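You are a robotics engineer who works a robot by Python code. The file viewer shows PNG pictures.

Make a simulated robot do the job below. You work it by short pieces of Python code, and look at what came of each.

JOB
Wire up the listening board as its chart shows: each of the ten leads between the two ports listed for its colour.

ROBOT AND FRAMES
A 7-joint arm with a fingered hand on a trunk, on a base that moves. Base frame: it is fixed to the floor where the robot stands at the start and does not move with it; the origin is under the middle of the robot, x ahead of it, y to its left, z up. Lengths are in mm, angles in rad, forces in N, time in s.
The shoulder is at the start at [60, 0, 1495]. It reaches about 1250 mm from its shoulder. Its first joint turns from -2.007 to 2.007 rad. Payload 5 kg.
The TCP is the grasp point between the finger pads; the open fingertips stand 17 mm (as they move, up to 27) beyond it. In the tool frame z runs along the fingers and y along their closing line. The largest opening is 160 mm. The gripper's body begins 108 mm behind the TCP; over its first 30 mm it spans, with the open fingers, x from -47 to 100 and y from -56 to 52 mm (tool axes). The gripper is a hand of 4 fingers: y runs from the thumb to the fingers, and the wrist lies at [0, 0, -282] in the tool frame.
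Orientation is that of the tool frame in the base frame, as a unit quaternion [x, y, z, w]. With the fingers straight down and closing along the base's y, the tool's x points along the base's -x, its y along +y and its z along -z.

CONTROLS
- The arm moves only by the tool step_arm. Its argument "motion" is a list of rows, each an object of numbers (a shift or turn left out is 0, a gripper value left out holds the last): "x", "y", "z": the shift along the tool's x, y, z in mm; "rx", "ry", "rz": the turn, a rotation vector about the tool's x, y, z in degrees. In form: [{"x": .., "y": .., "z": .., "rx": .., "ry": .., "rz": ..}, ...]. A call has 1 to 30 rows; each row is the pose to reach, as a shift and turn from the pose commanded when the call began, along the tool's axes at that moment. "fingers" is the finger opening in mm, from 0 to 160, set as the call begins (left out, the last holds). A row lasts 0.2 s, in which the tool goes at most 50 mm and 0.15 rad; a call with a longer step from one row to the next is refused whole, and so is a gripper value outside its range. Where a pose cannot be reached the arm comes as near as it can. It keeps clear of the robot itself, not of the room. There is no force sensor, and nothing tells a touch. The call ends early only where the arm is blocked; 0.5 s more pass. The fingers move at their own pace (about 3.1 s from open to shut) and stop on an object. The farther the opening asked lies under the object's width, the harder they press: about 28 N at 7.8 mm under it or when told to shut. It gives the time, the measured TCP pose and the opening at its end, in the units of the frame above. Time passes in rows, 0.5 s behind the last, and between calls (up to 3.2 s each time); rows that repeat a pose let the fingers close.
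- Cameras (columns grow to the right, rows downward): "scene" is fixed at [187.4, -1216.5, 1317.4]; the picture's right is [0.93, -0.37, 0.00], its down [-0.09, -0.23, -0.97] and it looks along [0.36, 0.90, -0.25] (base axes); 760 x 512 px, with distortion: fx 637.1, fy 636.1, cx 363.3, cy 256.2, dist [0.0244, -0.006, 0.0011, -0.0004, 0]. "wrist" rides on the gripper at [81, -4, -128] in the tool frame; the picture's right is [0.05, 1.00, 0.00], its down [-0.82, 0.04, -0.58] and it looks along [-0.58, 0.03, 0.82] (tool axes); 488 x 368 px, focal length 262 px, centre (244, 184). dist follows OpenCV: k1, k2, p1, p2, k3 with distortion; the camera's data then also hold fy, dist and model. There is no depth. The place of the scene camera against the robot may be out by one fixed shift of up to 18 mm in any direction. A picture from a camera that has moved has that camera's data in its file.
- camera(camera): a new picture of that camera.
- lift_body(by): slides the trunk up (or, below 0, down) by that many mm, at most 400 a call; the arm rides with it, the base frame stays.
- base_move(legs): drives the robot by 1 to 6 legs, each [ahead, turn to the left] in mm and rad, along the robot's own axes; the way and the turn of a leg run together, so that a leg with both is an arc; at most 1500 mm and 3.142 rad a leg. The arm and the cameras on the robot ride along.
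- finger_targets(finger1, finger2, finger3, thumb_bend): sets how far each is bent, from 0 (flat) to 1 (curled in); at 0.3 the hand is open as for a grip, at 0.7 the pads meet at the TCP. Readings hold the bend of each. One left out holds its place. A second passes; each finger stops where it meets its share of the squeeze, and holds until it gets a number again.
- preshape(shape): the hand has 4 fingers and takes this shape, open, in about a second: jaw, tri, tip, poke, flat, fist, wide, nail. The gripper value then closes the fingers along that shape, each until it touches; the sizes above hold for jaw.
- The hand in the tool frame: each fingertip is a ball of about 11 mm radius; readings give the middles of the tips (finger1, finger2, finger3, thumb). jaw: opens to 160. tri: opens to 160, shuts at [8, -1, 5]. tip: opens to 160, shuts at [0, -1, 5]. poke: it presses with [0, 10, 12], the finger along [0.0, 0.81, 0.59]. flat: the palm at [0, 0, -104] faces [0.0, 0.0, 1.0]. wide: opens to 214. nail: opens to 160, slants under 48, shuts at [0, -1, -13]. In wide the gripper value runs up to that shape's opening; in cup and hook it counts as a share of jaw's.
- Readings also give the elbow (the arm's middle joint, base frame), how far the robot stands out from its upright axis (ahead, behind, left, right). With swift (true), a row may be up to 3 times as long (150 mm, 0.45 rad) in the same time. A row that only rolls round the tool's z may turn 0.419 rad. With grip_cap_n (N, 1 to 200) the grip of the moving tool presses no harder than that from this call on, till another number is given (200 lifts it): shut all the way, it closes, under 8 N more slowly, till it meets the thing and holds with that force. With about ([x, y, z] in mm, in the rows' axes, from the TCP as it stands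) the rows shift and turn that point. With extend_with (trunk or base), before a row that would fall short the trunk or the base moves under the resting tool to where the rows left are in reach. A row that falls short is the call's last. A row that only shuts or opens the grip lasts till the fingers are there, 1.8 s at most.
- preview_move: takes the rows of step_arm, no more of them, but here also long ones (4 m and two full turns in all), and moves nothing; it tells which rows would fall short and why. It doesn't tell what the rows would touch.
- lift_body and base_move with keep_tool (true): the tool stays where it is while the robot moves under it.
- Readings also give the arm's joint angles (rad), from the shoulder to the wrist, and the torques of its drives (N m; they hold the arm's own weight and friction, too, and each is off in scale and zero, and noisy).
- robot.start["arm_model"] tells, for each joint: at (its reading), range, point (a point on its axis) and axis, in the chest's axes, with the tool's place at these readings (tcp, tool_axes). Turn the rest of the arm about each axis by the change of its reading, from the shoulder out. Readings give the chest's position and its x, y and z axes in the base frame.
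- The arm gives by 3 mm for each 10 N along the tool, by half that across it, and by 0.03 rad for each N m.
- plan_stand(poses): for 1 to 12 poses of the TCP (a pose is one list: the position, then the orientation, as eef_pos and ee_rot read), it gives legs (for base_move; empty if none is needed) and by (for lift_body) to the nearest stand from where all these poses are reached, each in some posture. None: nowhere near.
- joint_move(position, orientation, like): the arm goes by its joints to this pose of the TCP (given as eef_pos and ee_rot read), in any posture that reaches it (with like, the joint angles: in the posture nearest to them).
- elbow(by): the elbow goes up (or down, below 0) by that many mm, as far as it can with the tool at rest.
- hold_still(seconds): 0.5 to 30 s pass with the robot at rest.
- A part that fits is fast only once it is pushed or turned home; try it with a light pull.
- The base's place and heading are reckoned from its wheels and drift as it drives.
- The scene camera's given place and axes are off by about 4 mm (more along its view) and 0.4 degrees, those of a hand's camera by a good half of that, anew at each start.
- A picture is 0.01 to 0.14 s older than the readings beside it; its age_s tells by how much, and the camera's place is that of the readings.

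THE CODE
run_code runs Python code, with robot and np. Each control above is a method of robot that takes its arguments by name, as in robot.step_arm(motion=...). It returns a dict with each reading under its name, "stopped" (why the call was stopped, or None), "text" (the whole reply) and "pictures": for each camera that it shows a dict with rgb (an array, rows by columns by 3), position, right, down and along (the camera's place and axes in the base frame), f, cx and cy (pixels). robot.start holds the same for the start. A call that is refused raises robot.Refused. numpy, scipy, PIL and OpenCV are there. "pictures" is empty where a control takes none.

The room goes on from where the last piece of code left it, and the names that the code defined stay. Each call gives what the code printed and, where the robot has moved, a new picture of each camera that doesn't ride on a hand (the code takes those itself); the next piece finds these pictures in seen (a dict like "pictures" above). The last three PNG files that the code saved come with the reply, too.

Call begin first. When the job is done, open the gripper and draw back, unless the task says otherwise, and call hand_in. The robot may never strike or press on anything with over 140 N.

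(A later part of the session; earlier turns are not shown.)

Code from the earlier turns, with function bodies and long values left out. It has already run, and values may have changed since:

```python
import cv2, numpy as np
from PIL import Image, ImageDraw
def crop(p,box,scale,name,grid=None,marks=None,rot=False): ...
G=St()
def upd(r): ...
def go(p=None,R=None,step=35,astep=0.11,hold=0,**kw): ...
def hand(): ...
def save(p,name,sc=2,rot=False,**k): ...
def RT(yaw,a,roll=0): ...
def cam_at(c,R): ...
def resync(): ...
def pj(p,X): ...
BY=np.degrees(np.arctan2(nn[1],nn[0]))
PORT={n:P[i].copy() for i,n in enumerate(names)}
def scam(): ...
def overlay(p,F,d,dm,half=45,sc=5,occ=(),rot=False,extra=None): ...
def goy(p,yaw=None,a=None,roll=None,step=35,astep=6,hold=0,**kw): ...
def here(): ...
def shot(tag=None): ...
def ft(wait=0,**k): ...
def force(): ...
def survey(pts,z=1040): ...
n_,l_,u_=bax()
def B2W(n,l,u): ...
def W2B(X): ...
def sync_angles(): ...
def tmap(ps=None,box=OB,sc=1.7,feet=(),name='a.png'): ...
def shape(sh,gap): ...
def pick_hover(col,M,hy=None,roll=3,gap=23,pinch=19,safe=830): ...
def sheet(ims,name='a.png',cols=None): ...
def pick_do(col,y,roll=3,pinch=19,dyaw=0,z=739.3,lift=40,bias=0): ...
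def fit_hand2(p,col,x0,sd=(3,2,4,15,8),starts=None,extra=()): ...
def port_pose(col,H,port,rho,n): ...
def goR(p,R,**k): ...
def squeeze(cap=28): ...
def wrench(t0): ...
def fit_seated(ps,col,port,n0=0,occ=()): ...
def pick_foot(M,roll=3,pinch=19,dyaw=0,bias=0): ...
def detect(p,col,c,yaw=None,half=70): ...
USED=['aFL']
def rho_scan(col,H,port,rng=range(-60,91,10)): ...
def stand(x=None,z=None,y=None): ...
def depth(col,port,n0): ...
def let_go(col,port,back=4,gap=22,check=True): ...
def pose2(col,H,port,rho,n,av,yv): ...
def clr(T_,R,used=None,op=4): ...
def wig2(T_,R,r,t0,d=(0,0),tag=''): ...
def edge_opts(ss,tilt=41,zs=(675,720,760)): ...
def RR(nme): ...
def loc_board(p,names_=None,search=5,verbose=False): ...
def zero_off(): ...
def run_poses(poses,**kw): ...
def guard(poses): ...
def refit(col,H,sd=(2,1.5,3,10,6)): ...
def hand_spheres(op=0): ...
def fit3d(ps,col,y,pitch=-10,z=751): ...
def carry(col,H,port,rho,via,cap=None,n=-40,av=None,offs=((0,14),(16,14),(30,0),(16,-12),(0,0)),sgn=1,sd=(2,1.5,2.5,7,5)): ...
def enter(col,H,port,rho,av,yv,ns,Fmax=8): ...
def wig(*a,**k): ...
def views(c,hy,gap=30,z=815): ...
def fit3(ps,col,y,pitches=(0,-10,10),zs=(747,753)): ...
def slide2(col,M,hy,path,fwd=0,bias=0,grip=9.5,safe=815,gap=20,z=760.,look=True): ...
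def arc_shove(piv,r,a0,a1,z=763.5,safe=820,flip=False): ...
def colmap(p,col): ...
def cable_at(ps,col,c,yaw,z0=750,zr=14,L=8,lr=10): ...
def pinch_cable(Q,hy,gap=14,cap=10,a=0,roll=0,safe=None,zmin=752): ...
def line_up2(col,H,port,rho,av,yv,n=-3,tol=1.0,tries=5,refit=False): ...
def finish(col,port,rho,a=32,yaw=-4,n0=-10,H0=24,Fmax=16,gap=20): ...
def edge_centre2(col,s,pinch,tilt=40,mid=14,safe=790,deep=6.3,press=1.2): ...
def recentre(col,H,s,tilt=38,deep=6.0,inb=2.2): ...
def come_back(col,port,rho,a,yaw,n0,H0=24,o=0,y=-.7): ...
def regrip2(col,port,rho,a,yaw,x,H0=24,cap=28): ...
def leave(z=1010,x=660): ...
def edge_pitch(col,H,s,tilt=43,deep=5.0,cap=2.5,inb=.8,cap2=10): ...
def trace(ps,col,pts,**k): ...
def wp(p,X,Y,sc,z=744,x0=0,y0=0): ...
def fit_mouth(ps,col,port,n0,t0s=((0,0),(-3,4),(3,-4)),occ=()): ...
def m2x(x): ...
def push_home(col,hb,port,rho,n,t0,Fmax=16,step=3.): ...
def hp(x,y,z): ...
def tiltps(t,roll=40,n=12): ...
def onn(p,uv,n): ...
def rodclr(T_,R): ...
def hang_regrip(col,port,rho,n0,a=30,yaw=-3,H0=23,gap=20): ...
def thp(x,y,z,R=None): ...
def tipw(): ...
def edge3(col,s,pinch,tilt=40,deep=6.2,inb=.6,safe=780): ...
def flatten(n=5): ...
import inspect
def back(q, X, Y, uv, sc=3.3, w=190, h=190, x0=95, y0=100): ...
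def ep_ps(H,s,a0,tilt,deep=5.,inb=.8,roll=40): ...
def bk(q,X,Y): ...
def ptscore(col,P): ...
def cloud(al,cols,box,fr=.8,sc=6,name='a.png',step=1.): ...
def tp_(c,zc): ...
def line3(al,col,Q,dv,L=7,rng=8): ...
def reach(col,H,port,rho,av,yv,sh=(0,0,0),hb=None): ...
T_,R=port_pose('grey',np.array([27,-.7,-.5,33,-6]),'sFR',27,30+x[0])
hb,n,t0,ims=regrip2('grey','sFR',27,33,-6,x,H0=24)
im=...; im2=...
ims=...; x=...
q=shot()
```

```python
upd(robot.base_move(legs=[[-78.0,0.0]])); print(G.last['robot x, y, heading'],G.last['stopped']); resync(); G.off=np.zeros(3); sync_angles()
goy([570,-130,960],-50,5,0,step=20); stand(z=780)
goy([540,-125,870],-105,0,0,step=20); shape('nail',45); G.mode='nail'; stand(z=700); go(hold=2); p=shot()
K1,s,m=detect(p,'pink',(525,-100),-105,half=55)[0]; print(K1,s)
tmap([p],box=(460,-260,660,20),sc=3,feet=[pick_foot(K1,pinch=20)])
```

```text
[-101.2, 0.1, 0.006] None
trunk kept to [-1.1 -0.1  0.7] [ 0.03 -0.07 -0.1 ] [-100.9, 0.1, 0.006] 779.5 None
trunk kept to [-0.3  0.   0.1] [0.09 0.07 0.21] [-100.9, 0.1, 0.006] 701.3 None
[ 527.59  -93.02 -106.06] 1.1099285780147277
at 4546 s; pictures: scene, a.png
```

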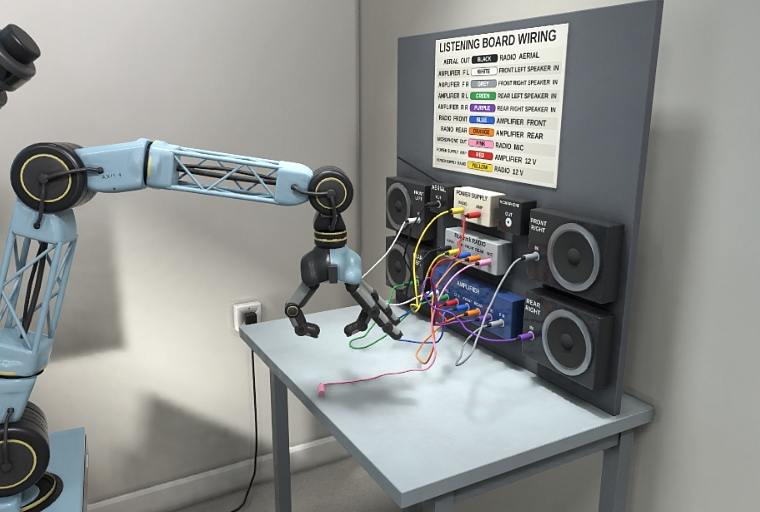

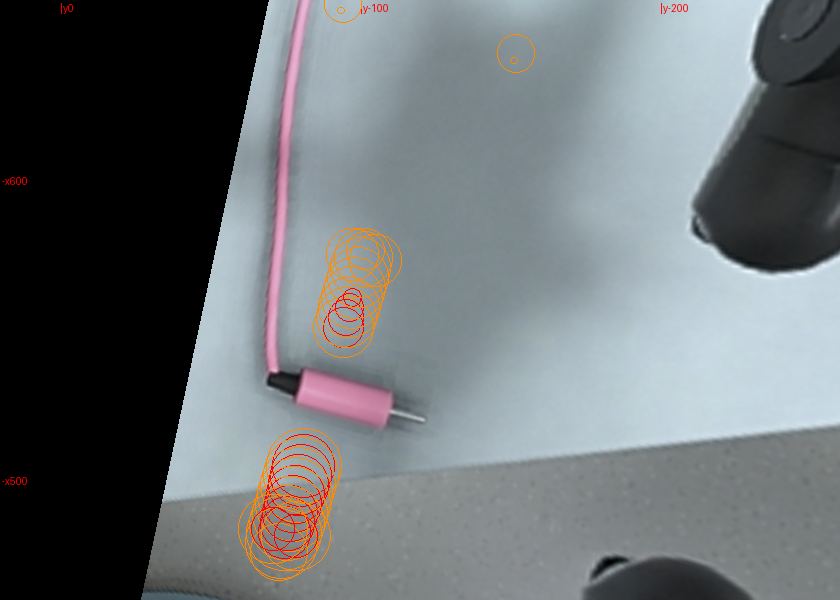

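```python
y,s,im,p=pick_hover('pink',K1,pinch=21); assert s>.6 and np.linalg.norm(y[:2]-K1[:2])<5
h,s,im2=pick_do('pink',y,pinch=21)
goy([535,-170,800],-92,0,10,step=8,astep=5,hold=1); stand(z=682)
edge_opts([-130,-150,-170,-190],zs=(682,700))
sheet([im,im2,crop(scam(),(290,240,540,460),2.2,None)])
```

```text
hover pink [ 527.53  -92.87 -104.82] 1.01 moved [-0.06  0.16]
down [ 0.28 -0.14  1.  ] [  0.25 -23.81  -0.08 -19.41  -0.17  -0.18   0.26]
nail gap 6.7 bend [0.27, 0.74, 0.26, 0.58] tips [[30.2, 95.4, 4.8], [0.5, 12.1, -11.9], [-30.5, 95.2, 5.1], [-0.1, -18.6, -13.6]]
inhand [-9.45 -1.99 -2.27 -2.6  -0.11] 1.28
trunk kept to [1.  0.8 0.2] [0.01 0.26 0.13] [-100.9, 0.1, 0.006] 683.9 None
682 [(-130, 'ok'), (-150, 'ok'), (-170, 'ok'), (-190, 'ok')]
700 [(-130, 'ok'), (-150, 'ok'), (-170, 'ok'), (-190, 'ok')]
at 4563 s; pictures: scene, a.png
```

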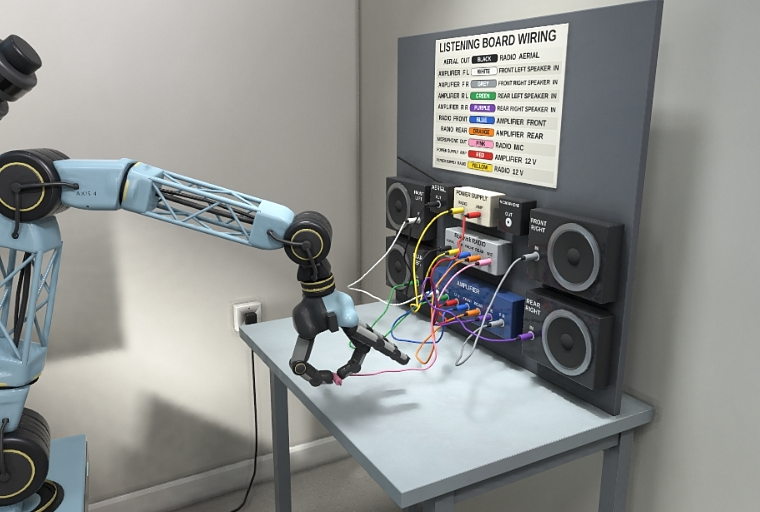

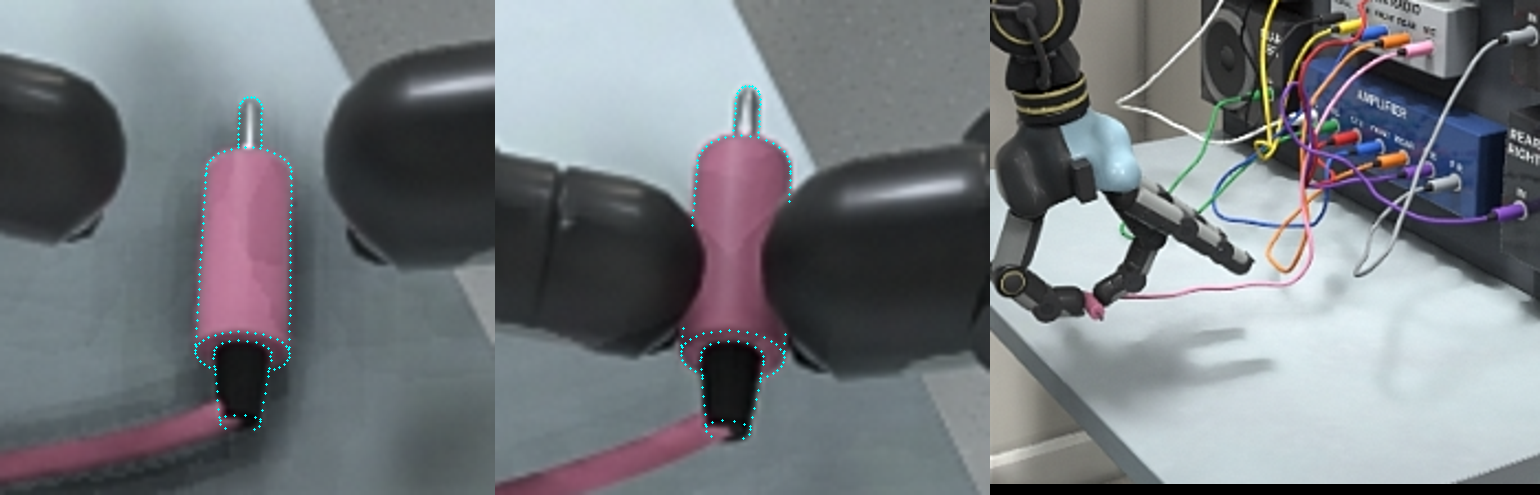

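```python
H,ims=edge3('pink',-170,23,tilt=42); hand(); sheet(ims)
```

```text
edge scan [1.4 1.2 0.  0.4 0.6 0.  0.4 0.4 0.4]
press 0.4
eased 1.6 10.8
roll 40 gap 8.1
inhand [21.01 -1.18 -2.25 32.71 -2.86] 1.33 | alt [(np.float64(1.17), [19.8, -1.7, -3.7, 27.0, -5.7])]
fingers gap 126.1 bend [0.06, 0.74, 0.02, 0.58] tips [[30.3, 120.3, -10.8], [0.0, 12.6, -12.0], [-29.5, 123.1, -13.7], [0.1, -18.7, -14.4]]
at 4579 s; pictures: scene, a.png
```

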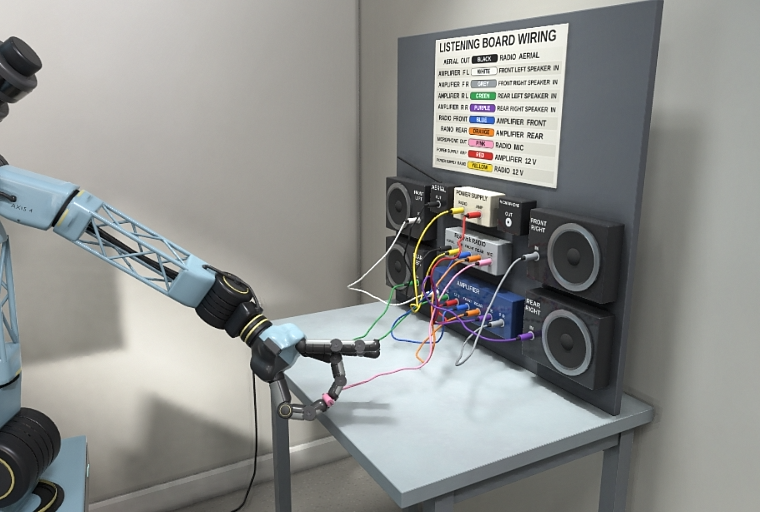

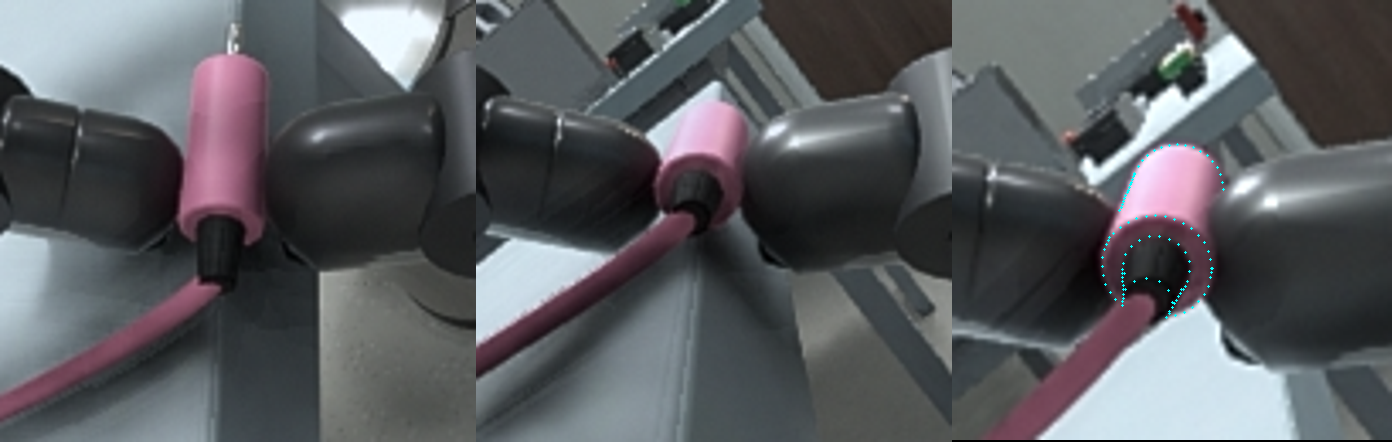

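```python
goy(here()+[40,0,30],a=26,roll=15,step=12,astep=5); squeeze(17)
p=shot(); G.tips=p['tips']; H,s_,m=fit_hand2(p,'pink',H,sd=(2,1.5,2,8,6))
goy([600,-200,890],-50,28,10,step=10,astep=5); stand(z=850)
goy([690,-180,1010],0,30,22,step=10,astep=5); stand(z=930)
upd(robot.base_move(legs=[[55.0,0.0]])); print(G.last['robot x, y, heading'],G.last['stopped']); resync(); G.off=np.zeros(3); sync_angles()
hand(); p=shot(); G.tips=p['tips']; H,s_,m=fit_hand2(p,'pink',H,sd=(2,1.5,2,8,6))
print(rho_scan('pink',H,'mic',range(0,61,10)))
print([(rho,reach('pink',H,'mic',rho,H[3],-5)) for rho in (20,30,40)])
sheet([save(p,None,1.4,rot=True),crop(scam(),(290,170,550,440),2.0,None)])
```

```text
gap 6.5
fingers gap 129.9 bend [0.01, 0.74, 0.02, 0.59] tips [[30.0, 125.0, -15.8], [0.8, 11.2, -13.8], [-30.5, 123.6, -14.8], [0.3, -16.2, -14.2]]
inhand [21.58 -0.89 -2.01 32.71 -2.56] 1.32 | alt []
trunk kept to [-0.3 -0.2 -0.7] [0.08 0.23 0.2 ] [-100.9, 0.1, 0.006] 846.6 None
trunk kept to [0.9 0.2 0.4] [0.07 0.1  0.08] [-100.9, 0.1, 0.006] 880.1 None
[-47.5, 2.1, 0.006] None
fingers gap 130.7 bend [0.01, 0.74, 0.0, 0.59] tips [[29.8, 126.0, -17.5], [0.8, 11.2, -13.8], [-30.5, 125.9, -17.1], [0.3, -16.2, -14.2]]
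inhand [22.44 -0.77 -1.68 32.02 -2.51] 1.35 | alt [(np.float64(0.9), [21.9, 0.9, -1.4, 30.6, -7.5])]
[(0, (-6.3, 3, -6.4, 2)), (10, (-6.3, 3, 7.3, 2)), (20, (3.2, 3, 22.0, 2)), (30, (7.6, 0, 24.6, 0)), (40, (7.6, 0, 14.0, 0)), (50, (8.8, 0, 6.9, 0)), (60, (9.1, 0, 5.5, 0))]
None
[(20, 'ok'), (30, 'ok'), (40, 'ok')]
at 4597 s; pictures: scene, a.png
```

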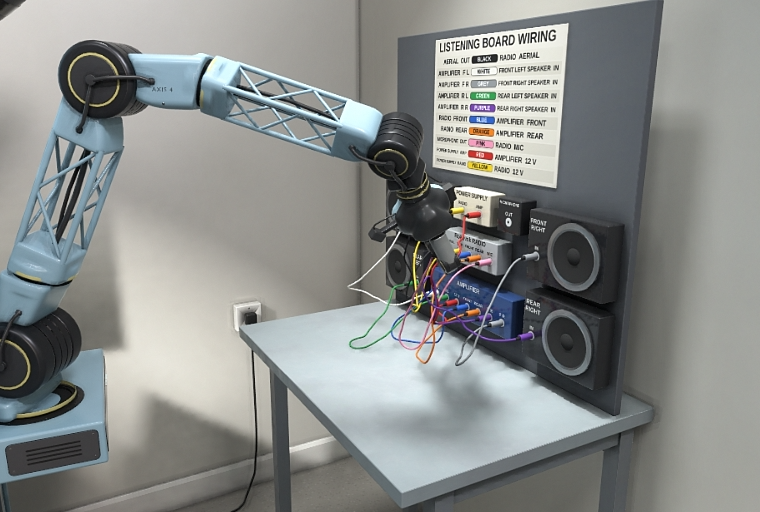

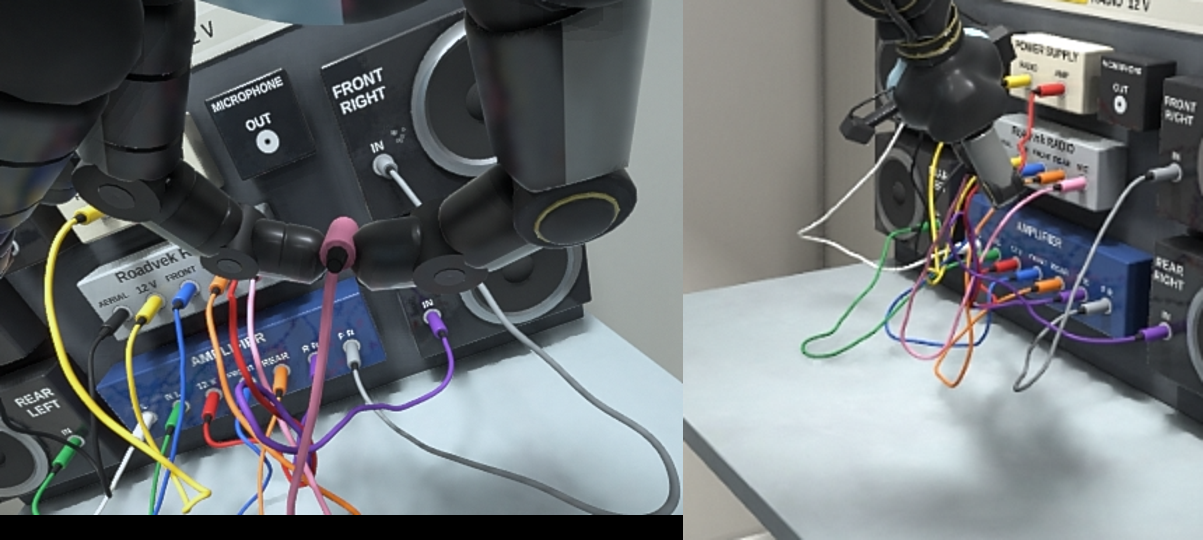

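```python
H,ims=carry('pink',H,'mic',30,[([760,-150,1060],BY,32,30)]); hand(); print(H)
for av,yv in ((H[3],H[4]),(H[3],-4)): print([clr(*pose2('pink',H,'mic',30,n,av,yv)) for n in (0,7,14,20)])
sheet(ims)
```

```text
t 4601.7 pos [ 854.6 -128.  1051.3] err [ 0.11  0.54 -0.58] rerr(deg) [ 0.2  -0.23 -0.04] gap 130.7 q [0.429, 0.538, 0.098, 1.199, 0.712, 1.154, -2.136]
inhand [22.84 -0.81 -1.58 31.42 -2.21] 1.47 | alt [(np.float64(0.95), [22.9, 0.9, -2.0, 32.6, -7.5])]
fingers gap 130.7 bend [0.01, 0.74, 0.0, 0.59] tips [[29.8, 126.0, -17.5], [0.8, 11.2, -13.8], [-30.5, 125.9, -17.1], [0.3, -16.2, -14.2]]
[22.84 -0.81 -1.58 31.42 -2.21]
[(21.9, 0, 27.2), (14.9, 0, 26.7), (7.9, 0, 24.9), (2.0, 0, 24.2)]
[(20.7, 0, 26.0), (13.7, 0, 24.9), (6.8, 0, 23.5), (0.8, 0, 22.7)]
at 4606 s; pictures: scene, a.png
```

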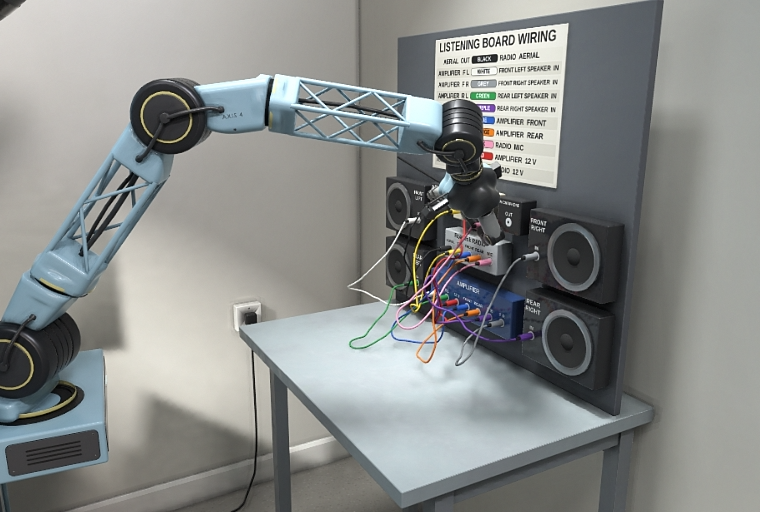

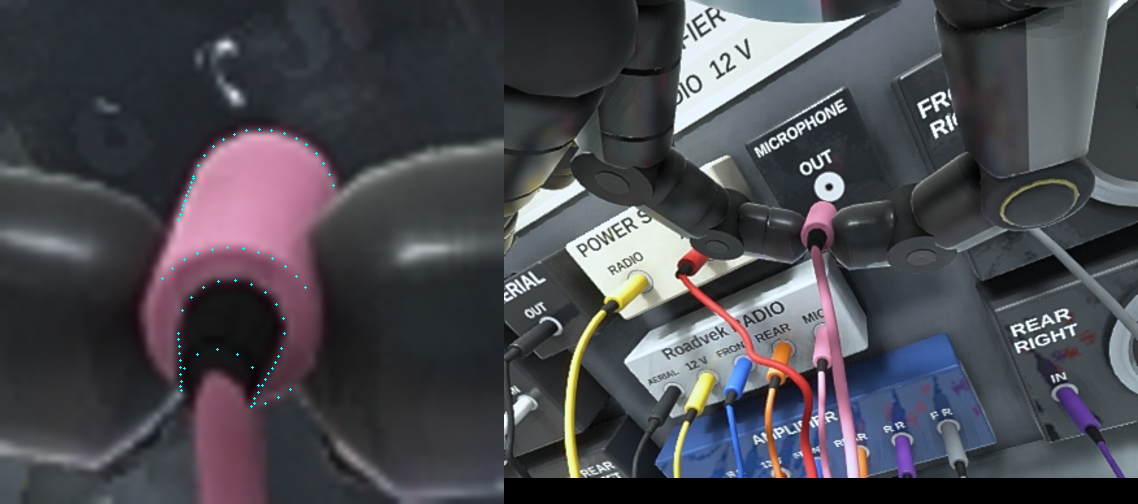

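```python
av,yv=H[3],-2.5
H,tb,im=line_up2('pink',H,'mic',30,av,yv,n=-3,tol=.8)
t0,n,im2=enter('pink',H,'mic',30,av,yv,[-1,1,3,5,7,9,11],Fmax=7)
x,im3=depth('pink','mic',n-15)
sheet([im,im2,im3])
```

```text
loc {'aFR': 38, 'mic': 36, 'psA': 21, 'psR': 32, 'r12': 23, 'rAer': 24, 'rF': 28, 'rMic': 16, 'rR': 36, 'sRR': 37} [ 0.31 -0.5   0.93] [-0.02 -0.13 -0.18] mad 0.11
tip n,l,u [-10.37  -1.95  -0.  ] dir deg [-0.14  0.33] hand off [-0.38 -1.24  0.1 ]
loc {'mic': 32, 'psA': 24, 'psR': 31, 'r12': 20, 'rAer': 27, 'rF': 21, 'rMic': 21, 'rR': 32, 'sRR': 33} [-1.46 -1.23  0.58] [-0.03 -0.06 -0.1 ] mad 0.1
tip n,l,u [-2.91  0.57 -0.05] dir deg [-0.19  0.34] hand off [-0.28 -0.42 -0.05]
-1 lag [0.5 0.3 0.4] F [ 0. -0. -1.]
1 lag [ 1.6  0.9 -0.6] F [-1. -1.  1.]
3 lag [ 1.9  0.5 -0.2] F [-1. -1.  1.]
5 lag [0.1 0.3 1. ] F [ 0. -0. -0.]
7 lag [ 0.8  0.6 -0.6] F [ 2. -1.  1.]
9 lag [ 0.7  0.7 -0.8] F [ 2. -1.  1.]
11 lag [-0.5 -0.5 -1. ] F [ 5. -1.  1.]
depth [-3.1   0.12  0.07  0.59 -0.54] 1.32
at 4620 s; pictures: scene, a.png
```

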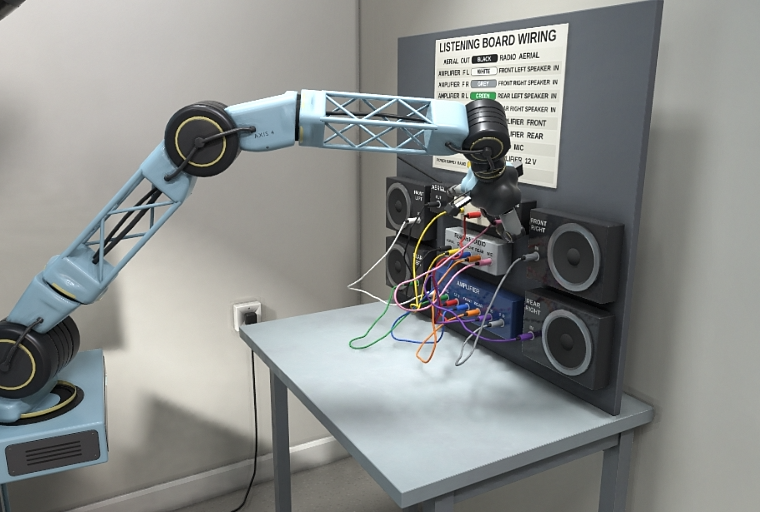

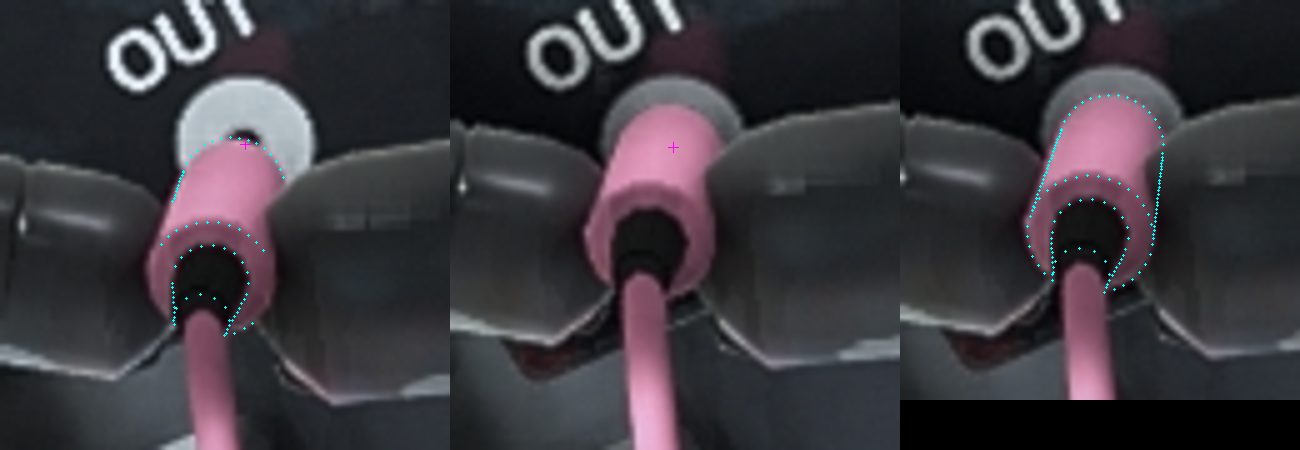

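```python
for n in (13,14.5,16,17.5,19,20.5):
    e,F=wig2(*pose2('pink',H,'mic',30,n,av,yv),.9,t0,tag=n)
    x,im=depth('pink','mic',-1)
    if F[0]>13: break
sheet([im])
```

```text
13 lag [-1.9 -0.4  0.9] F [ 8. -3.  3.]
depth [-1.92  0.12  0.06  0.87 -0.55] 1.35
14.5 lag [-3.   0.4  0.8] F [11. -3.  3.]
depth [-1.47  0.14  0.1   0.61 -0.85] 1.38
16 lag [-2.7  0.7  0.3] F [ 9. -3.  3.]
depth [-0.26  0.18  0.1   1.2  -0.48] 1.38
17.5 lag [-1.  -0.   1.4] F [ 9. -1.  4.]
depth [ 1.76  0.25  0.14  0.42 -1.31] 1.39
19 lag [-3.3  1.5 -1. ] F [11. -3.  4.]
depth [ 1.33  0.19  0.12  0.14 -0.61] 1.41
20.5 lag [-2.6  1.2 -0. ] F [15. -3.  4.]
depth [ 1.35  0.1   0.1   0.22 -0.58] 1.41
at 4630 s; pictures: scene, a.png
```

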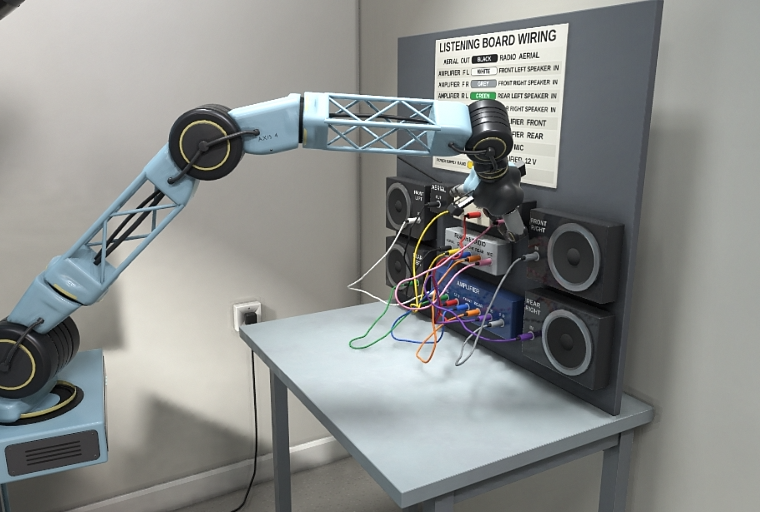

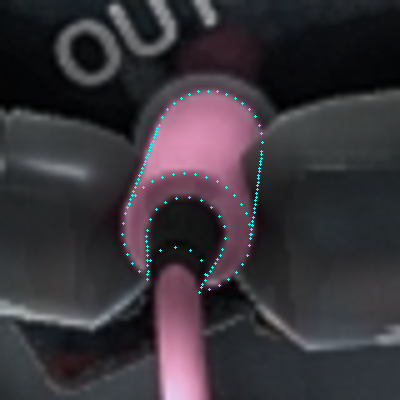

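```python
x,ims=let_go('pink','mic',back=3.5); USED.append('mic'); sheet(ims); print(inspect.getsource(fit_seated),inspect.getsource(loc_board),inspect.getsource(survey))
```

```text
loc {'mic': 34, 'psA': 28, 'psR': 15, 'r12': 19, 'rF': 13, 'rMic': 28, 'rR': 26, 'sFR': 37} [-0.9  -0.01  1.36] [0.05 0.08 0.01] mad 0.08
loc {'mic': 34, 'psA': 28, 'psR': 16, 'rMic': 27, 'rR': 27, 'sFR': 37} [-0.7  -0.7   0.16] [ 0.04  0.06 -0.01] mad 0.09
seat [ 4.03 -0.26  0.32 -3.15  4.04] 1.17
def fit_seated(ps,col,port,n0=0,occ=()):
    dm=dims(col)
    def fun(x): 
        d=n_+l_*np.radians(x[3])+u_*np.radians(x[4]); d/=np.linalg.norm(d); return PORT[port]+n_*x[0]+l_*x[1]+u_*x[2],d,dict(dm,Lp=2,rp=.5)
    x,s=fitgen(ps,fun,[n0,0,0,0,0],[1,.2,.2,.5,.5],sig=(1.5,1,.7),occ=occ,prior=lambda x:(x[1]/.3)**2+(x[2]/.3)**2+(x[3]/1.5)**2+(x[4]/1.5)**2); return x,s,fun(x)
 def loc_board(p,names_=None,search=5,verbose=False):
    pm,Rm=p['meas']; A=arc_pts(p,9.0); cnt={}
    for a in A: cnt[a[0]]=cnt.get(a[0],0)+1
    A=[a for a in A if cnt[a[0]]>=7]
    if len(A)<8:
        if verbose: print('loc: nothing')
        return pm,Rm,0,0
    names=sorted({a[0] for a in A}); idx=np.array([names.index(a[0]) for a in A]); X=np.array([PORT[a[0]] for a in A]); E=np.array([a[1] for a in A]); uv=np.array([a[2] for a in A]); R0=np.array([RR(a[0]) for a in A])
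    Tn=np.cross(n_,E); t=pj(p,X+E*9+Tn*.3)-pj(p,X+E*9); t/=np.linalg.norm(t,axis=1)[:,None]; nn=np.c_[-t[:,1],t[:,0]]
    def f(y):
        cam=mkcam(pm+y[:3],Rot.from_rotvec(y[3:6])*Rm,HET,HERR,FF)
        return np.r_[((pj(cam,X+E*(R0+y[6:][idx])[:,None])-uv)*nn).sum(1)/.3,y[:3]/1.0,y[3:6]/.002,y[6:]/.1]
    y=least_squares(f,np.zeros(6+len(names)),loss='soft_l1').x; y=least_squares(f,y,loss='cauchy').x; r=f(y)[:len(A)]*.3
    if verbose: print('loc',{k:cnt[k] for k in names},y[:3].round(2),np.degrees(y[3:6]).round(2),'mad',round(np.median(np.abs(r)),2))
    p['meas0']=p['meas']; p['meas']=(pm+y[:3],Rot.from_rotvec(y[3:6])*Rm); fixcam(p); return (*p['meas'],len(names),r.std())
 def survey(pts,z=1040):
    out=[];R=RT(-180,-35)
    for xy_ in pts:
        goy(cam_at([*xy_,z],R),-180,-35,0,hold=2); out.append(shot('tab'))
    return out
at 4636 s; pictures: scene, a.png
```

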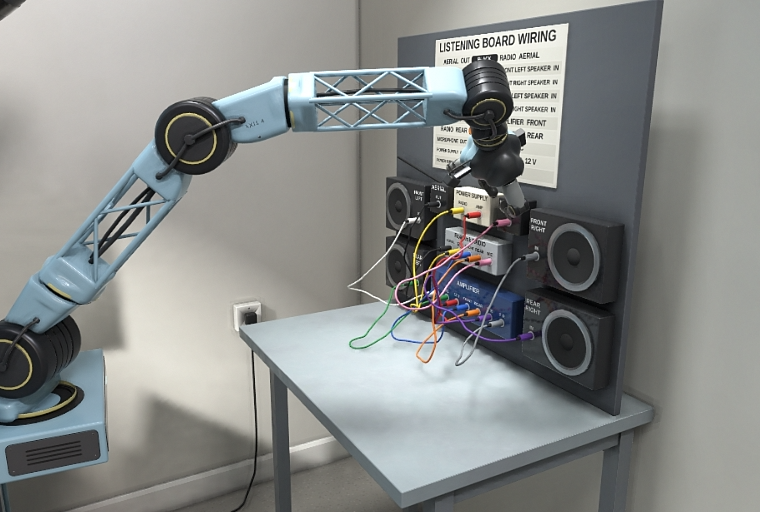

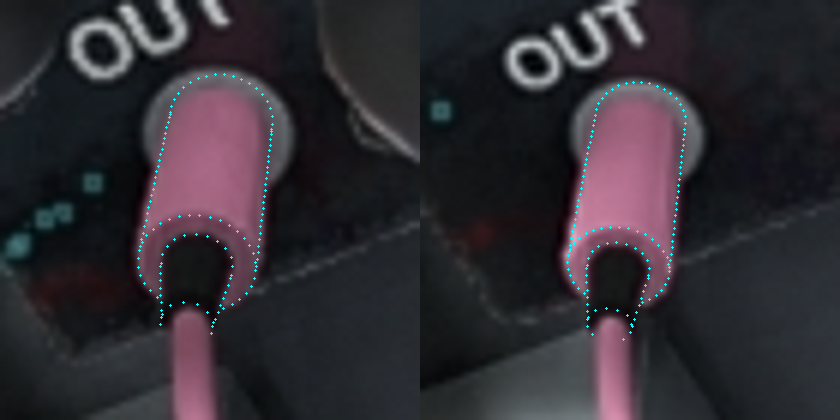

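```python
goy(here()-n_*70+[0,0,30],step=15); goy([680,-100,1130],BY,15,0,step=20); zero_off()
goy([660,-60,1130],-90,0,0,step=20); upd(robot.preshape(shape='wide')); stand(z=1000)
goy([680,-60,1130],-173.5,-25,0,step=20); VS=[]
R=RT(-173.5,-50)
for l in (-190,-90,0,90,190):
    c=B2W(-135,l,385); goy(cam_at(c,R),-173.5,-50,0,step=20,hold=2); VS.append(shot())
sheet([save(q,None,1.28,rot=False) for q in VS],cols=3)
```

```text
trunk kept to [-0.2  1.2  0. ] [ 0.16  0.   -0.32] [-47.4, 2.1, 0.006] 998.0 None
at 4662 s; pictures: scene, a.png
```

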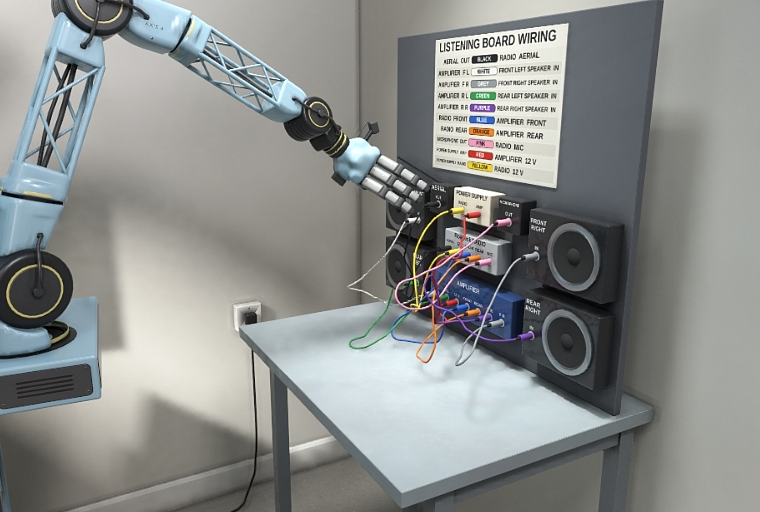

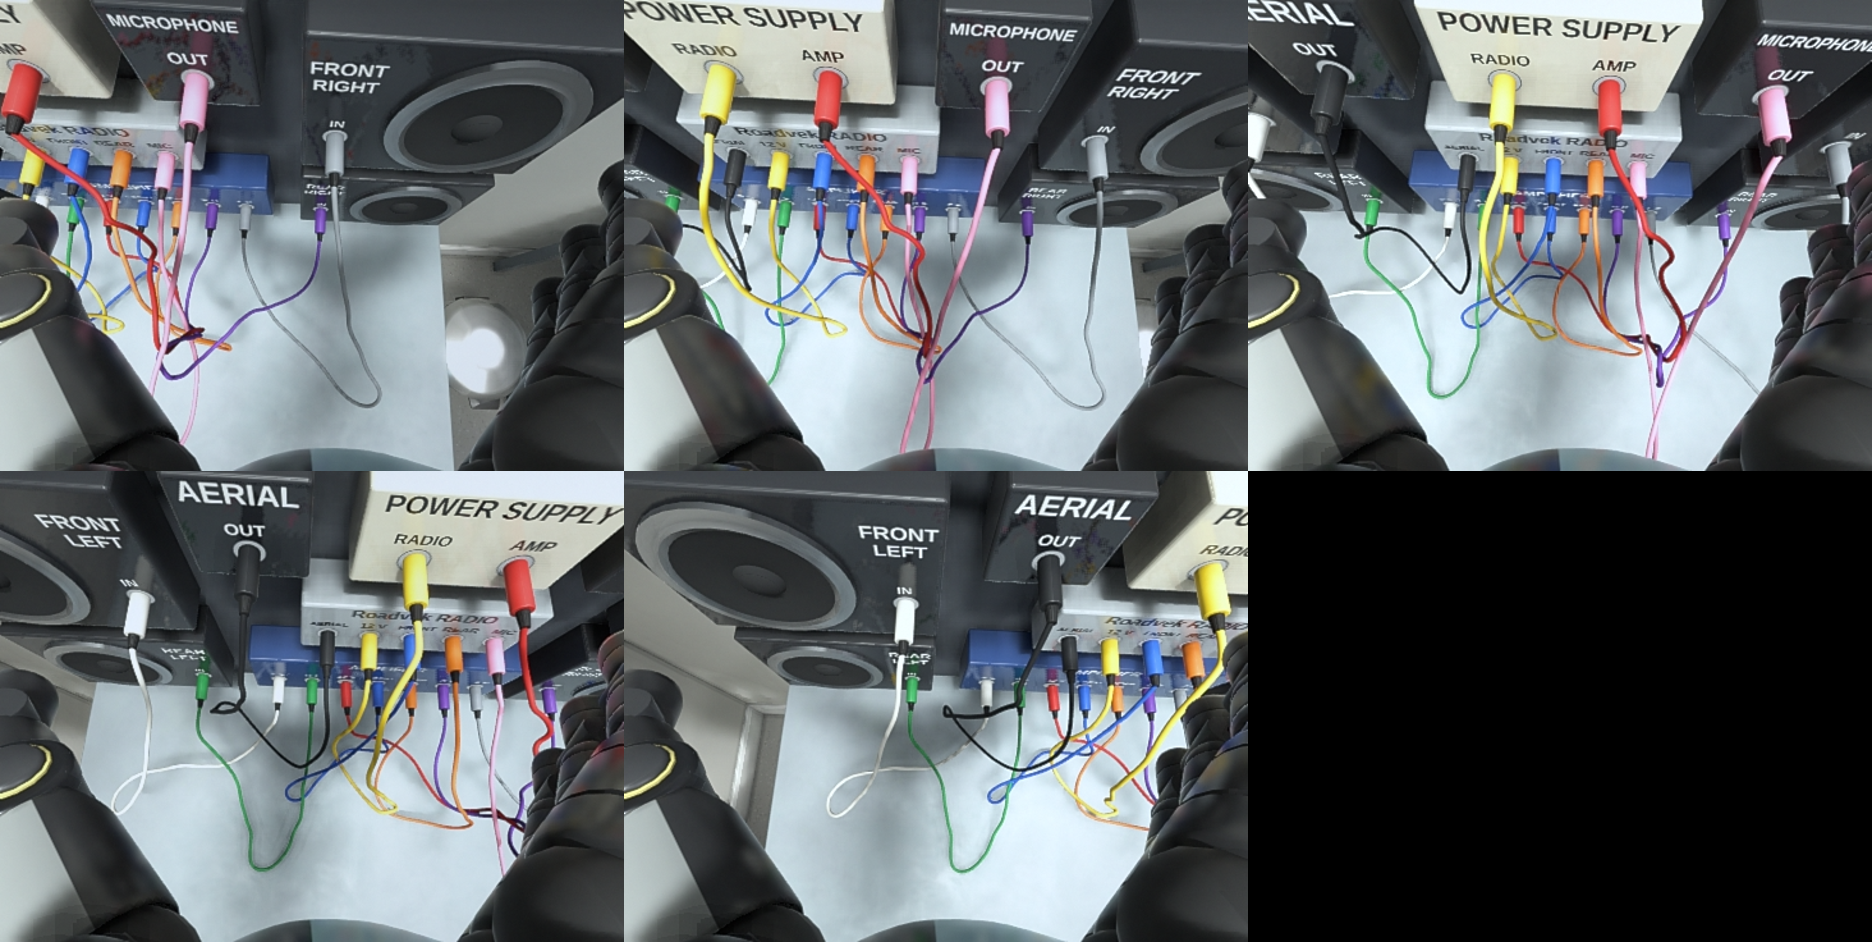

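```python
WIRE={'black':('aer','rAer'),'white':('aFL','sFL'),'grey':('aFR','sFR'),'green':('aRL','sRL'),'purple':('aRR','sRR'),'blue':('rF','aF'),'orange':('rR','aR'),'pink':('mic','rMic'),'red':('psA','a12'),'yellow':('psR','r12')}
for q in VS: loc_board(q,verbose=True)
def check_all(VS,ports=None,name='a.png',half=24,sc=3.8,top=2):
    ims=[]
    for col,pp in WIRE.items():
        for port in pp:
            if ports and port not in ports: continue
            c=[]
            for q in VS:
                uv=pj(q,PORT[port]-n_*20).ravel()
                if 40<uv[0]<448 and 15<uv[1]<260:
                    x,s,m=fit_seated([q],col,port,n0=0); c.append((s,x,q,m))
            c.sort(key=lambda t:-t[0]); print(col,port,[(round(float(t[1][0]),1),round(float(t[0]),2)) for t in c[:4]])
            if c:
                im=overlay(c[0][2],*c[0][3],half=half,sc=sc); ImageDraw.Draw(im).text((2,2),port,fill=(255,0,255)); ims.append(im)
    sheet(ims,name,cols=10 if len(ims)>10 else 5)
check_all(VS)
```

```text
loc {'mic': 38, 'psA': 26, 'rMic': 27, 'sFR': 38} [ 0.37 -0.43  0.59] [ 0.02 -0.02  0.04] mad 0.1
loc {'mic': 37, 'psA': 32, 'psR': 29, 'r12': 15, 'rF': 11, 'rMic': 19, 'rR': 17, 'sFR': 39} [-0.04  0.29  0.16] [-0.12 -0.12 -0.01] mad 0.11
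loc {'aer': 37, 'mic': 38, 'psA': 35, 'psR': 32, 'r12': 8, 'rAer': 28, 'rF': 24, 'rMic': 26, 'rR': 17, 'sFL': 19, 'sFR': 40} [-0.   -0.47  2.23] [-0.05 -0.04 -0.11] mad 0.14
loc {'aer': 36, 'psA': 31, 'psR': 27, 'r12': 13, 'rAer': 22, 'rF': 15, 'rR': 14, 'sFL': 39} [ 0.34  0.26 -0.1 ] [0.02 0.05 0.01] mad 0.09
loc {'aer': 36, 'psR': 24, 'rAer': 25, 'sFL': 36} [0.6  1.19 1.29] [ 0.13 -0.    0.03] mad 0.14
black aer [(-0.2, 1.19), (-0.3, 1.03), (-0.0, 0.9)]
black rAer [(-0.1, 1.34), (0.0, 1.26), (-0.2, 1.24), (-0.0, 1.09)]
white aFL [(0.1, 1.46), (-0.3, 1.45), (-0.1, 1.38), (-0.2, 1.21)]
white sFL [(-0.9, 1.52), (-0.4, 1.5)]
grey aFR [(-0.0, 1.23), (-0.1, 1.09), (0.4, 0.96), (0.7, 0.94)]
grey sFR [(-0.1, 1.29), (1.3, 1.27)]
green aRL [(-0.4, 1.34), (0.3, 1.22), (-0.7, 1.22), (-0.2, 1.18)]
green sRL [(-0.7, 1.22), (0.5, 1.17), (-0.9, 1.16)]
purple aRR [(-0.0, 1.31), (-0.4, 1.24), (0.4, 1.23), (-0.3, 1.2)]
purple sRR [(0.7, 1.26), (0.7, 1.26), (-0.7, 1.17), (-0.8, 1.16)]
blue rF [(-0.2, 1.24), (-0.2, 1.17), (-0.3, 1.17), (-0.2, 1.13)]
blue aF [(-0.4, 1.27), (-1.0, 1.24), (-0.0, 1.2), (-0.8, 1.19)]
orange rR [(-0.2, 1.34), (-0.0, 1.3), (-0.5, 1.29), (-0.1, 1.28)]
orange aR [(-0.9, 1.26), (-0.2, 1.24), (0.1, 1.18), (-0.6, 1.15)]
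pink mic [(0.2, 1.38), (0.0, 1.36), (-0.1, 1.35)]
pink rMic [(-0.5, 1.31), (-0.1, 1.28), (-0.2, 1.26), (-0.2, 1.08)]
red psA [(-0.0, 1.42), (0.3, 1.41), (0.1, 1.39)]
red a12 [(-2.2, 1.43), (-2.6, 1.32), (-2.6, 1.22), (-2.5, 1.1)]
yellow psR [(0.0, 1.32), (0.2, 1.27), (0.4, 1.26)]
yellow r12 [(-1.7, 1.41), (-1.5, 1.36), (-0.8, 1.33), (-1.5, 1.3)]
at 4662 s; pictures: a.png
```

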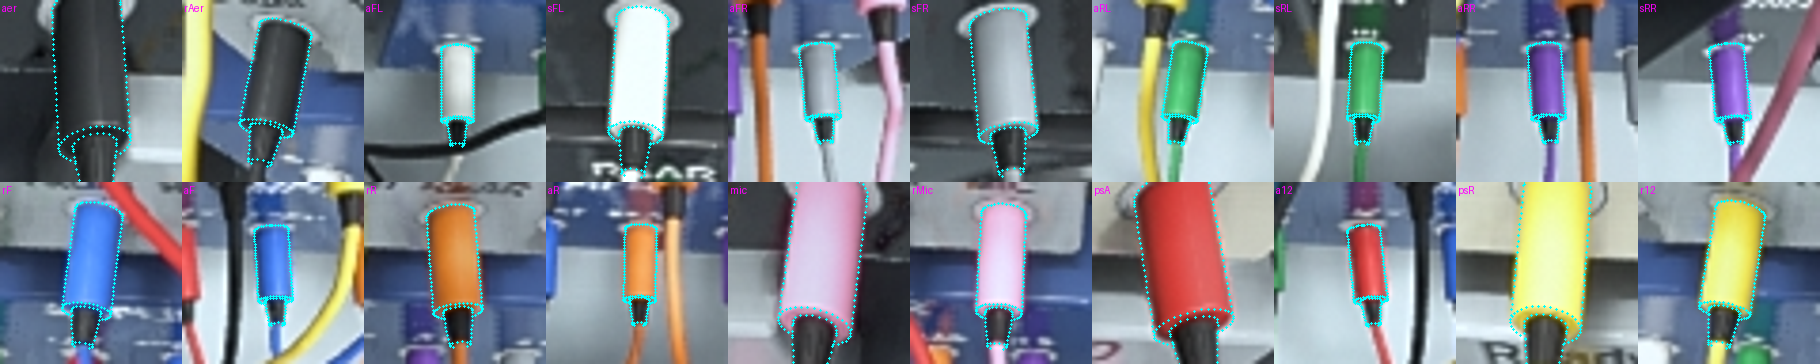

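```python
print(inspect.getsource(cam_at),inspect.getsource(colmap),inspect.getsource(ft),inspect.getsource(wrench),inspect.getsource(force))
goy([600,100,1130],-173.5,-50,0,step=20); stand(z=900)
V2=[]
for c,yw,a_ in ((B2W(-235,130,260),-190,-62),(B2W(-245,40,250),-173.5,-62),(B2W(-255,90,170),-180,-75)):
    R=RT(yw,a_); T_=cam_at(c,R); print(W2B(T_).round(0))
```

```text
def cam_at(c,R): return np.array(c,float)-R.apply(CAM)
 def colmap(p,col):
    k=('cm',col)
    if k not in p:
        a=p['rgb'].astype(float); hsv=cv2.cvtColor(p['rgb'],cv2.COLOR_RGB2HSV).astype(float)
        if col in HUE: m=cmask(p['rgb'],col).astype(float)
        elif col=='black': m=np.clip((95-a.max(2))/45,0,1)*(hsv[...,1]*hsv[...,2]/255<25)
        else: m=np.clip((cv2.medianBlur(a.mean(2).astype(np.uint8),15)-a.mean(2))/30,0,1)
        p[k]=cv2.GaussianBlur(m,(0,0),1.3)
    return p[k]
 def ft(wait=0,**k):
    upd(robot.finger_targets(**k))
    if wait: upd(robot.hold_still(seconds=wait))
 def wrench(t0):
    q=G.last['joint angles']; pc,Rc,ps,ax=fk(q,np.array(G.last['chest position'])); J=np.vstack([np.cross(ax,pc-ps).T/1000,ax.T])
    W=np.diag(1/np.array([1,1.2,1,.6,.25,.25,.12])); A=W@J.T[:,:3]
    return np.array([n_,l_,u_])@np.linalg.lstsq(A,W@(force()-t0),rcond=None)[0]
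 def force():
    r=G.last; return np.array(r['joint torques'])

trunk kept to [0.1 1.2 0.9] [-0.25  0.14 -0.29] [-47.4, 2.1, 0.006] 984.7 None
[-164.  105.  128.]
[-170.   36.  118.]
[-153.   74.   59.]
at 4666 s; pictures: scene
```

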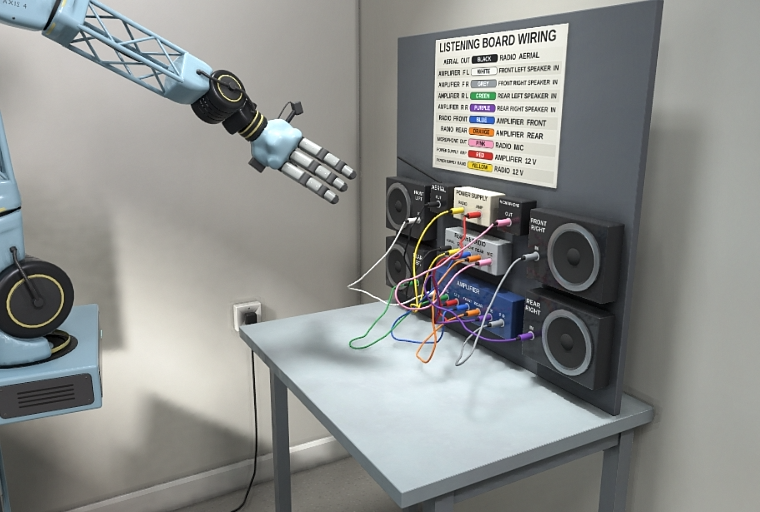

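```python
goy([600,60,1080],-120,-10,0,step=20); goy([620,60,1030],-30,10,0,step=20); stand(z=820); V2=[]
for (n,l,u),yw,a_ in (((-260,60,170),BY,15),((-270,170,110),BY-20,25),((-290,40,50),BY,38),((-290,-60,130),BY+15,25)):
    goy(B2W(n,l,u),yw,a_,0,step=20,hold=2); V2.append(shot()); loc_board(V2[-1],verbose=True)
sheet([save(q,None,1.9,rot=True) for q in V2],cols=2)
```

```text
trunk kept to [-0.7  1.9  0.3] [-0.06 -0.08 -0.14] [-47.4, 2.1, 0.006] 821.0 None
loc: nothing
loc: nothing
loc: nothing
loc: nothing
at 4685 s; pictures: scene, a.png
```

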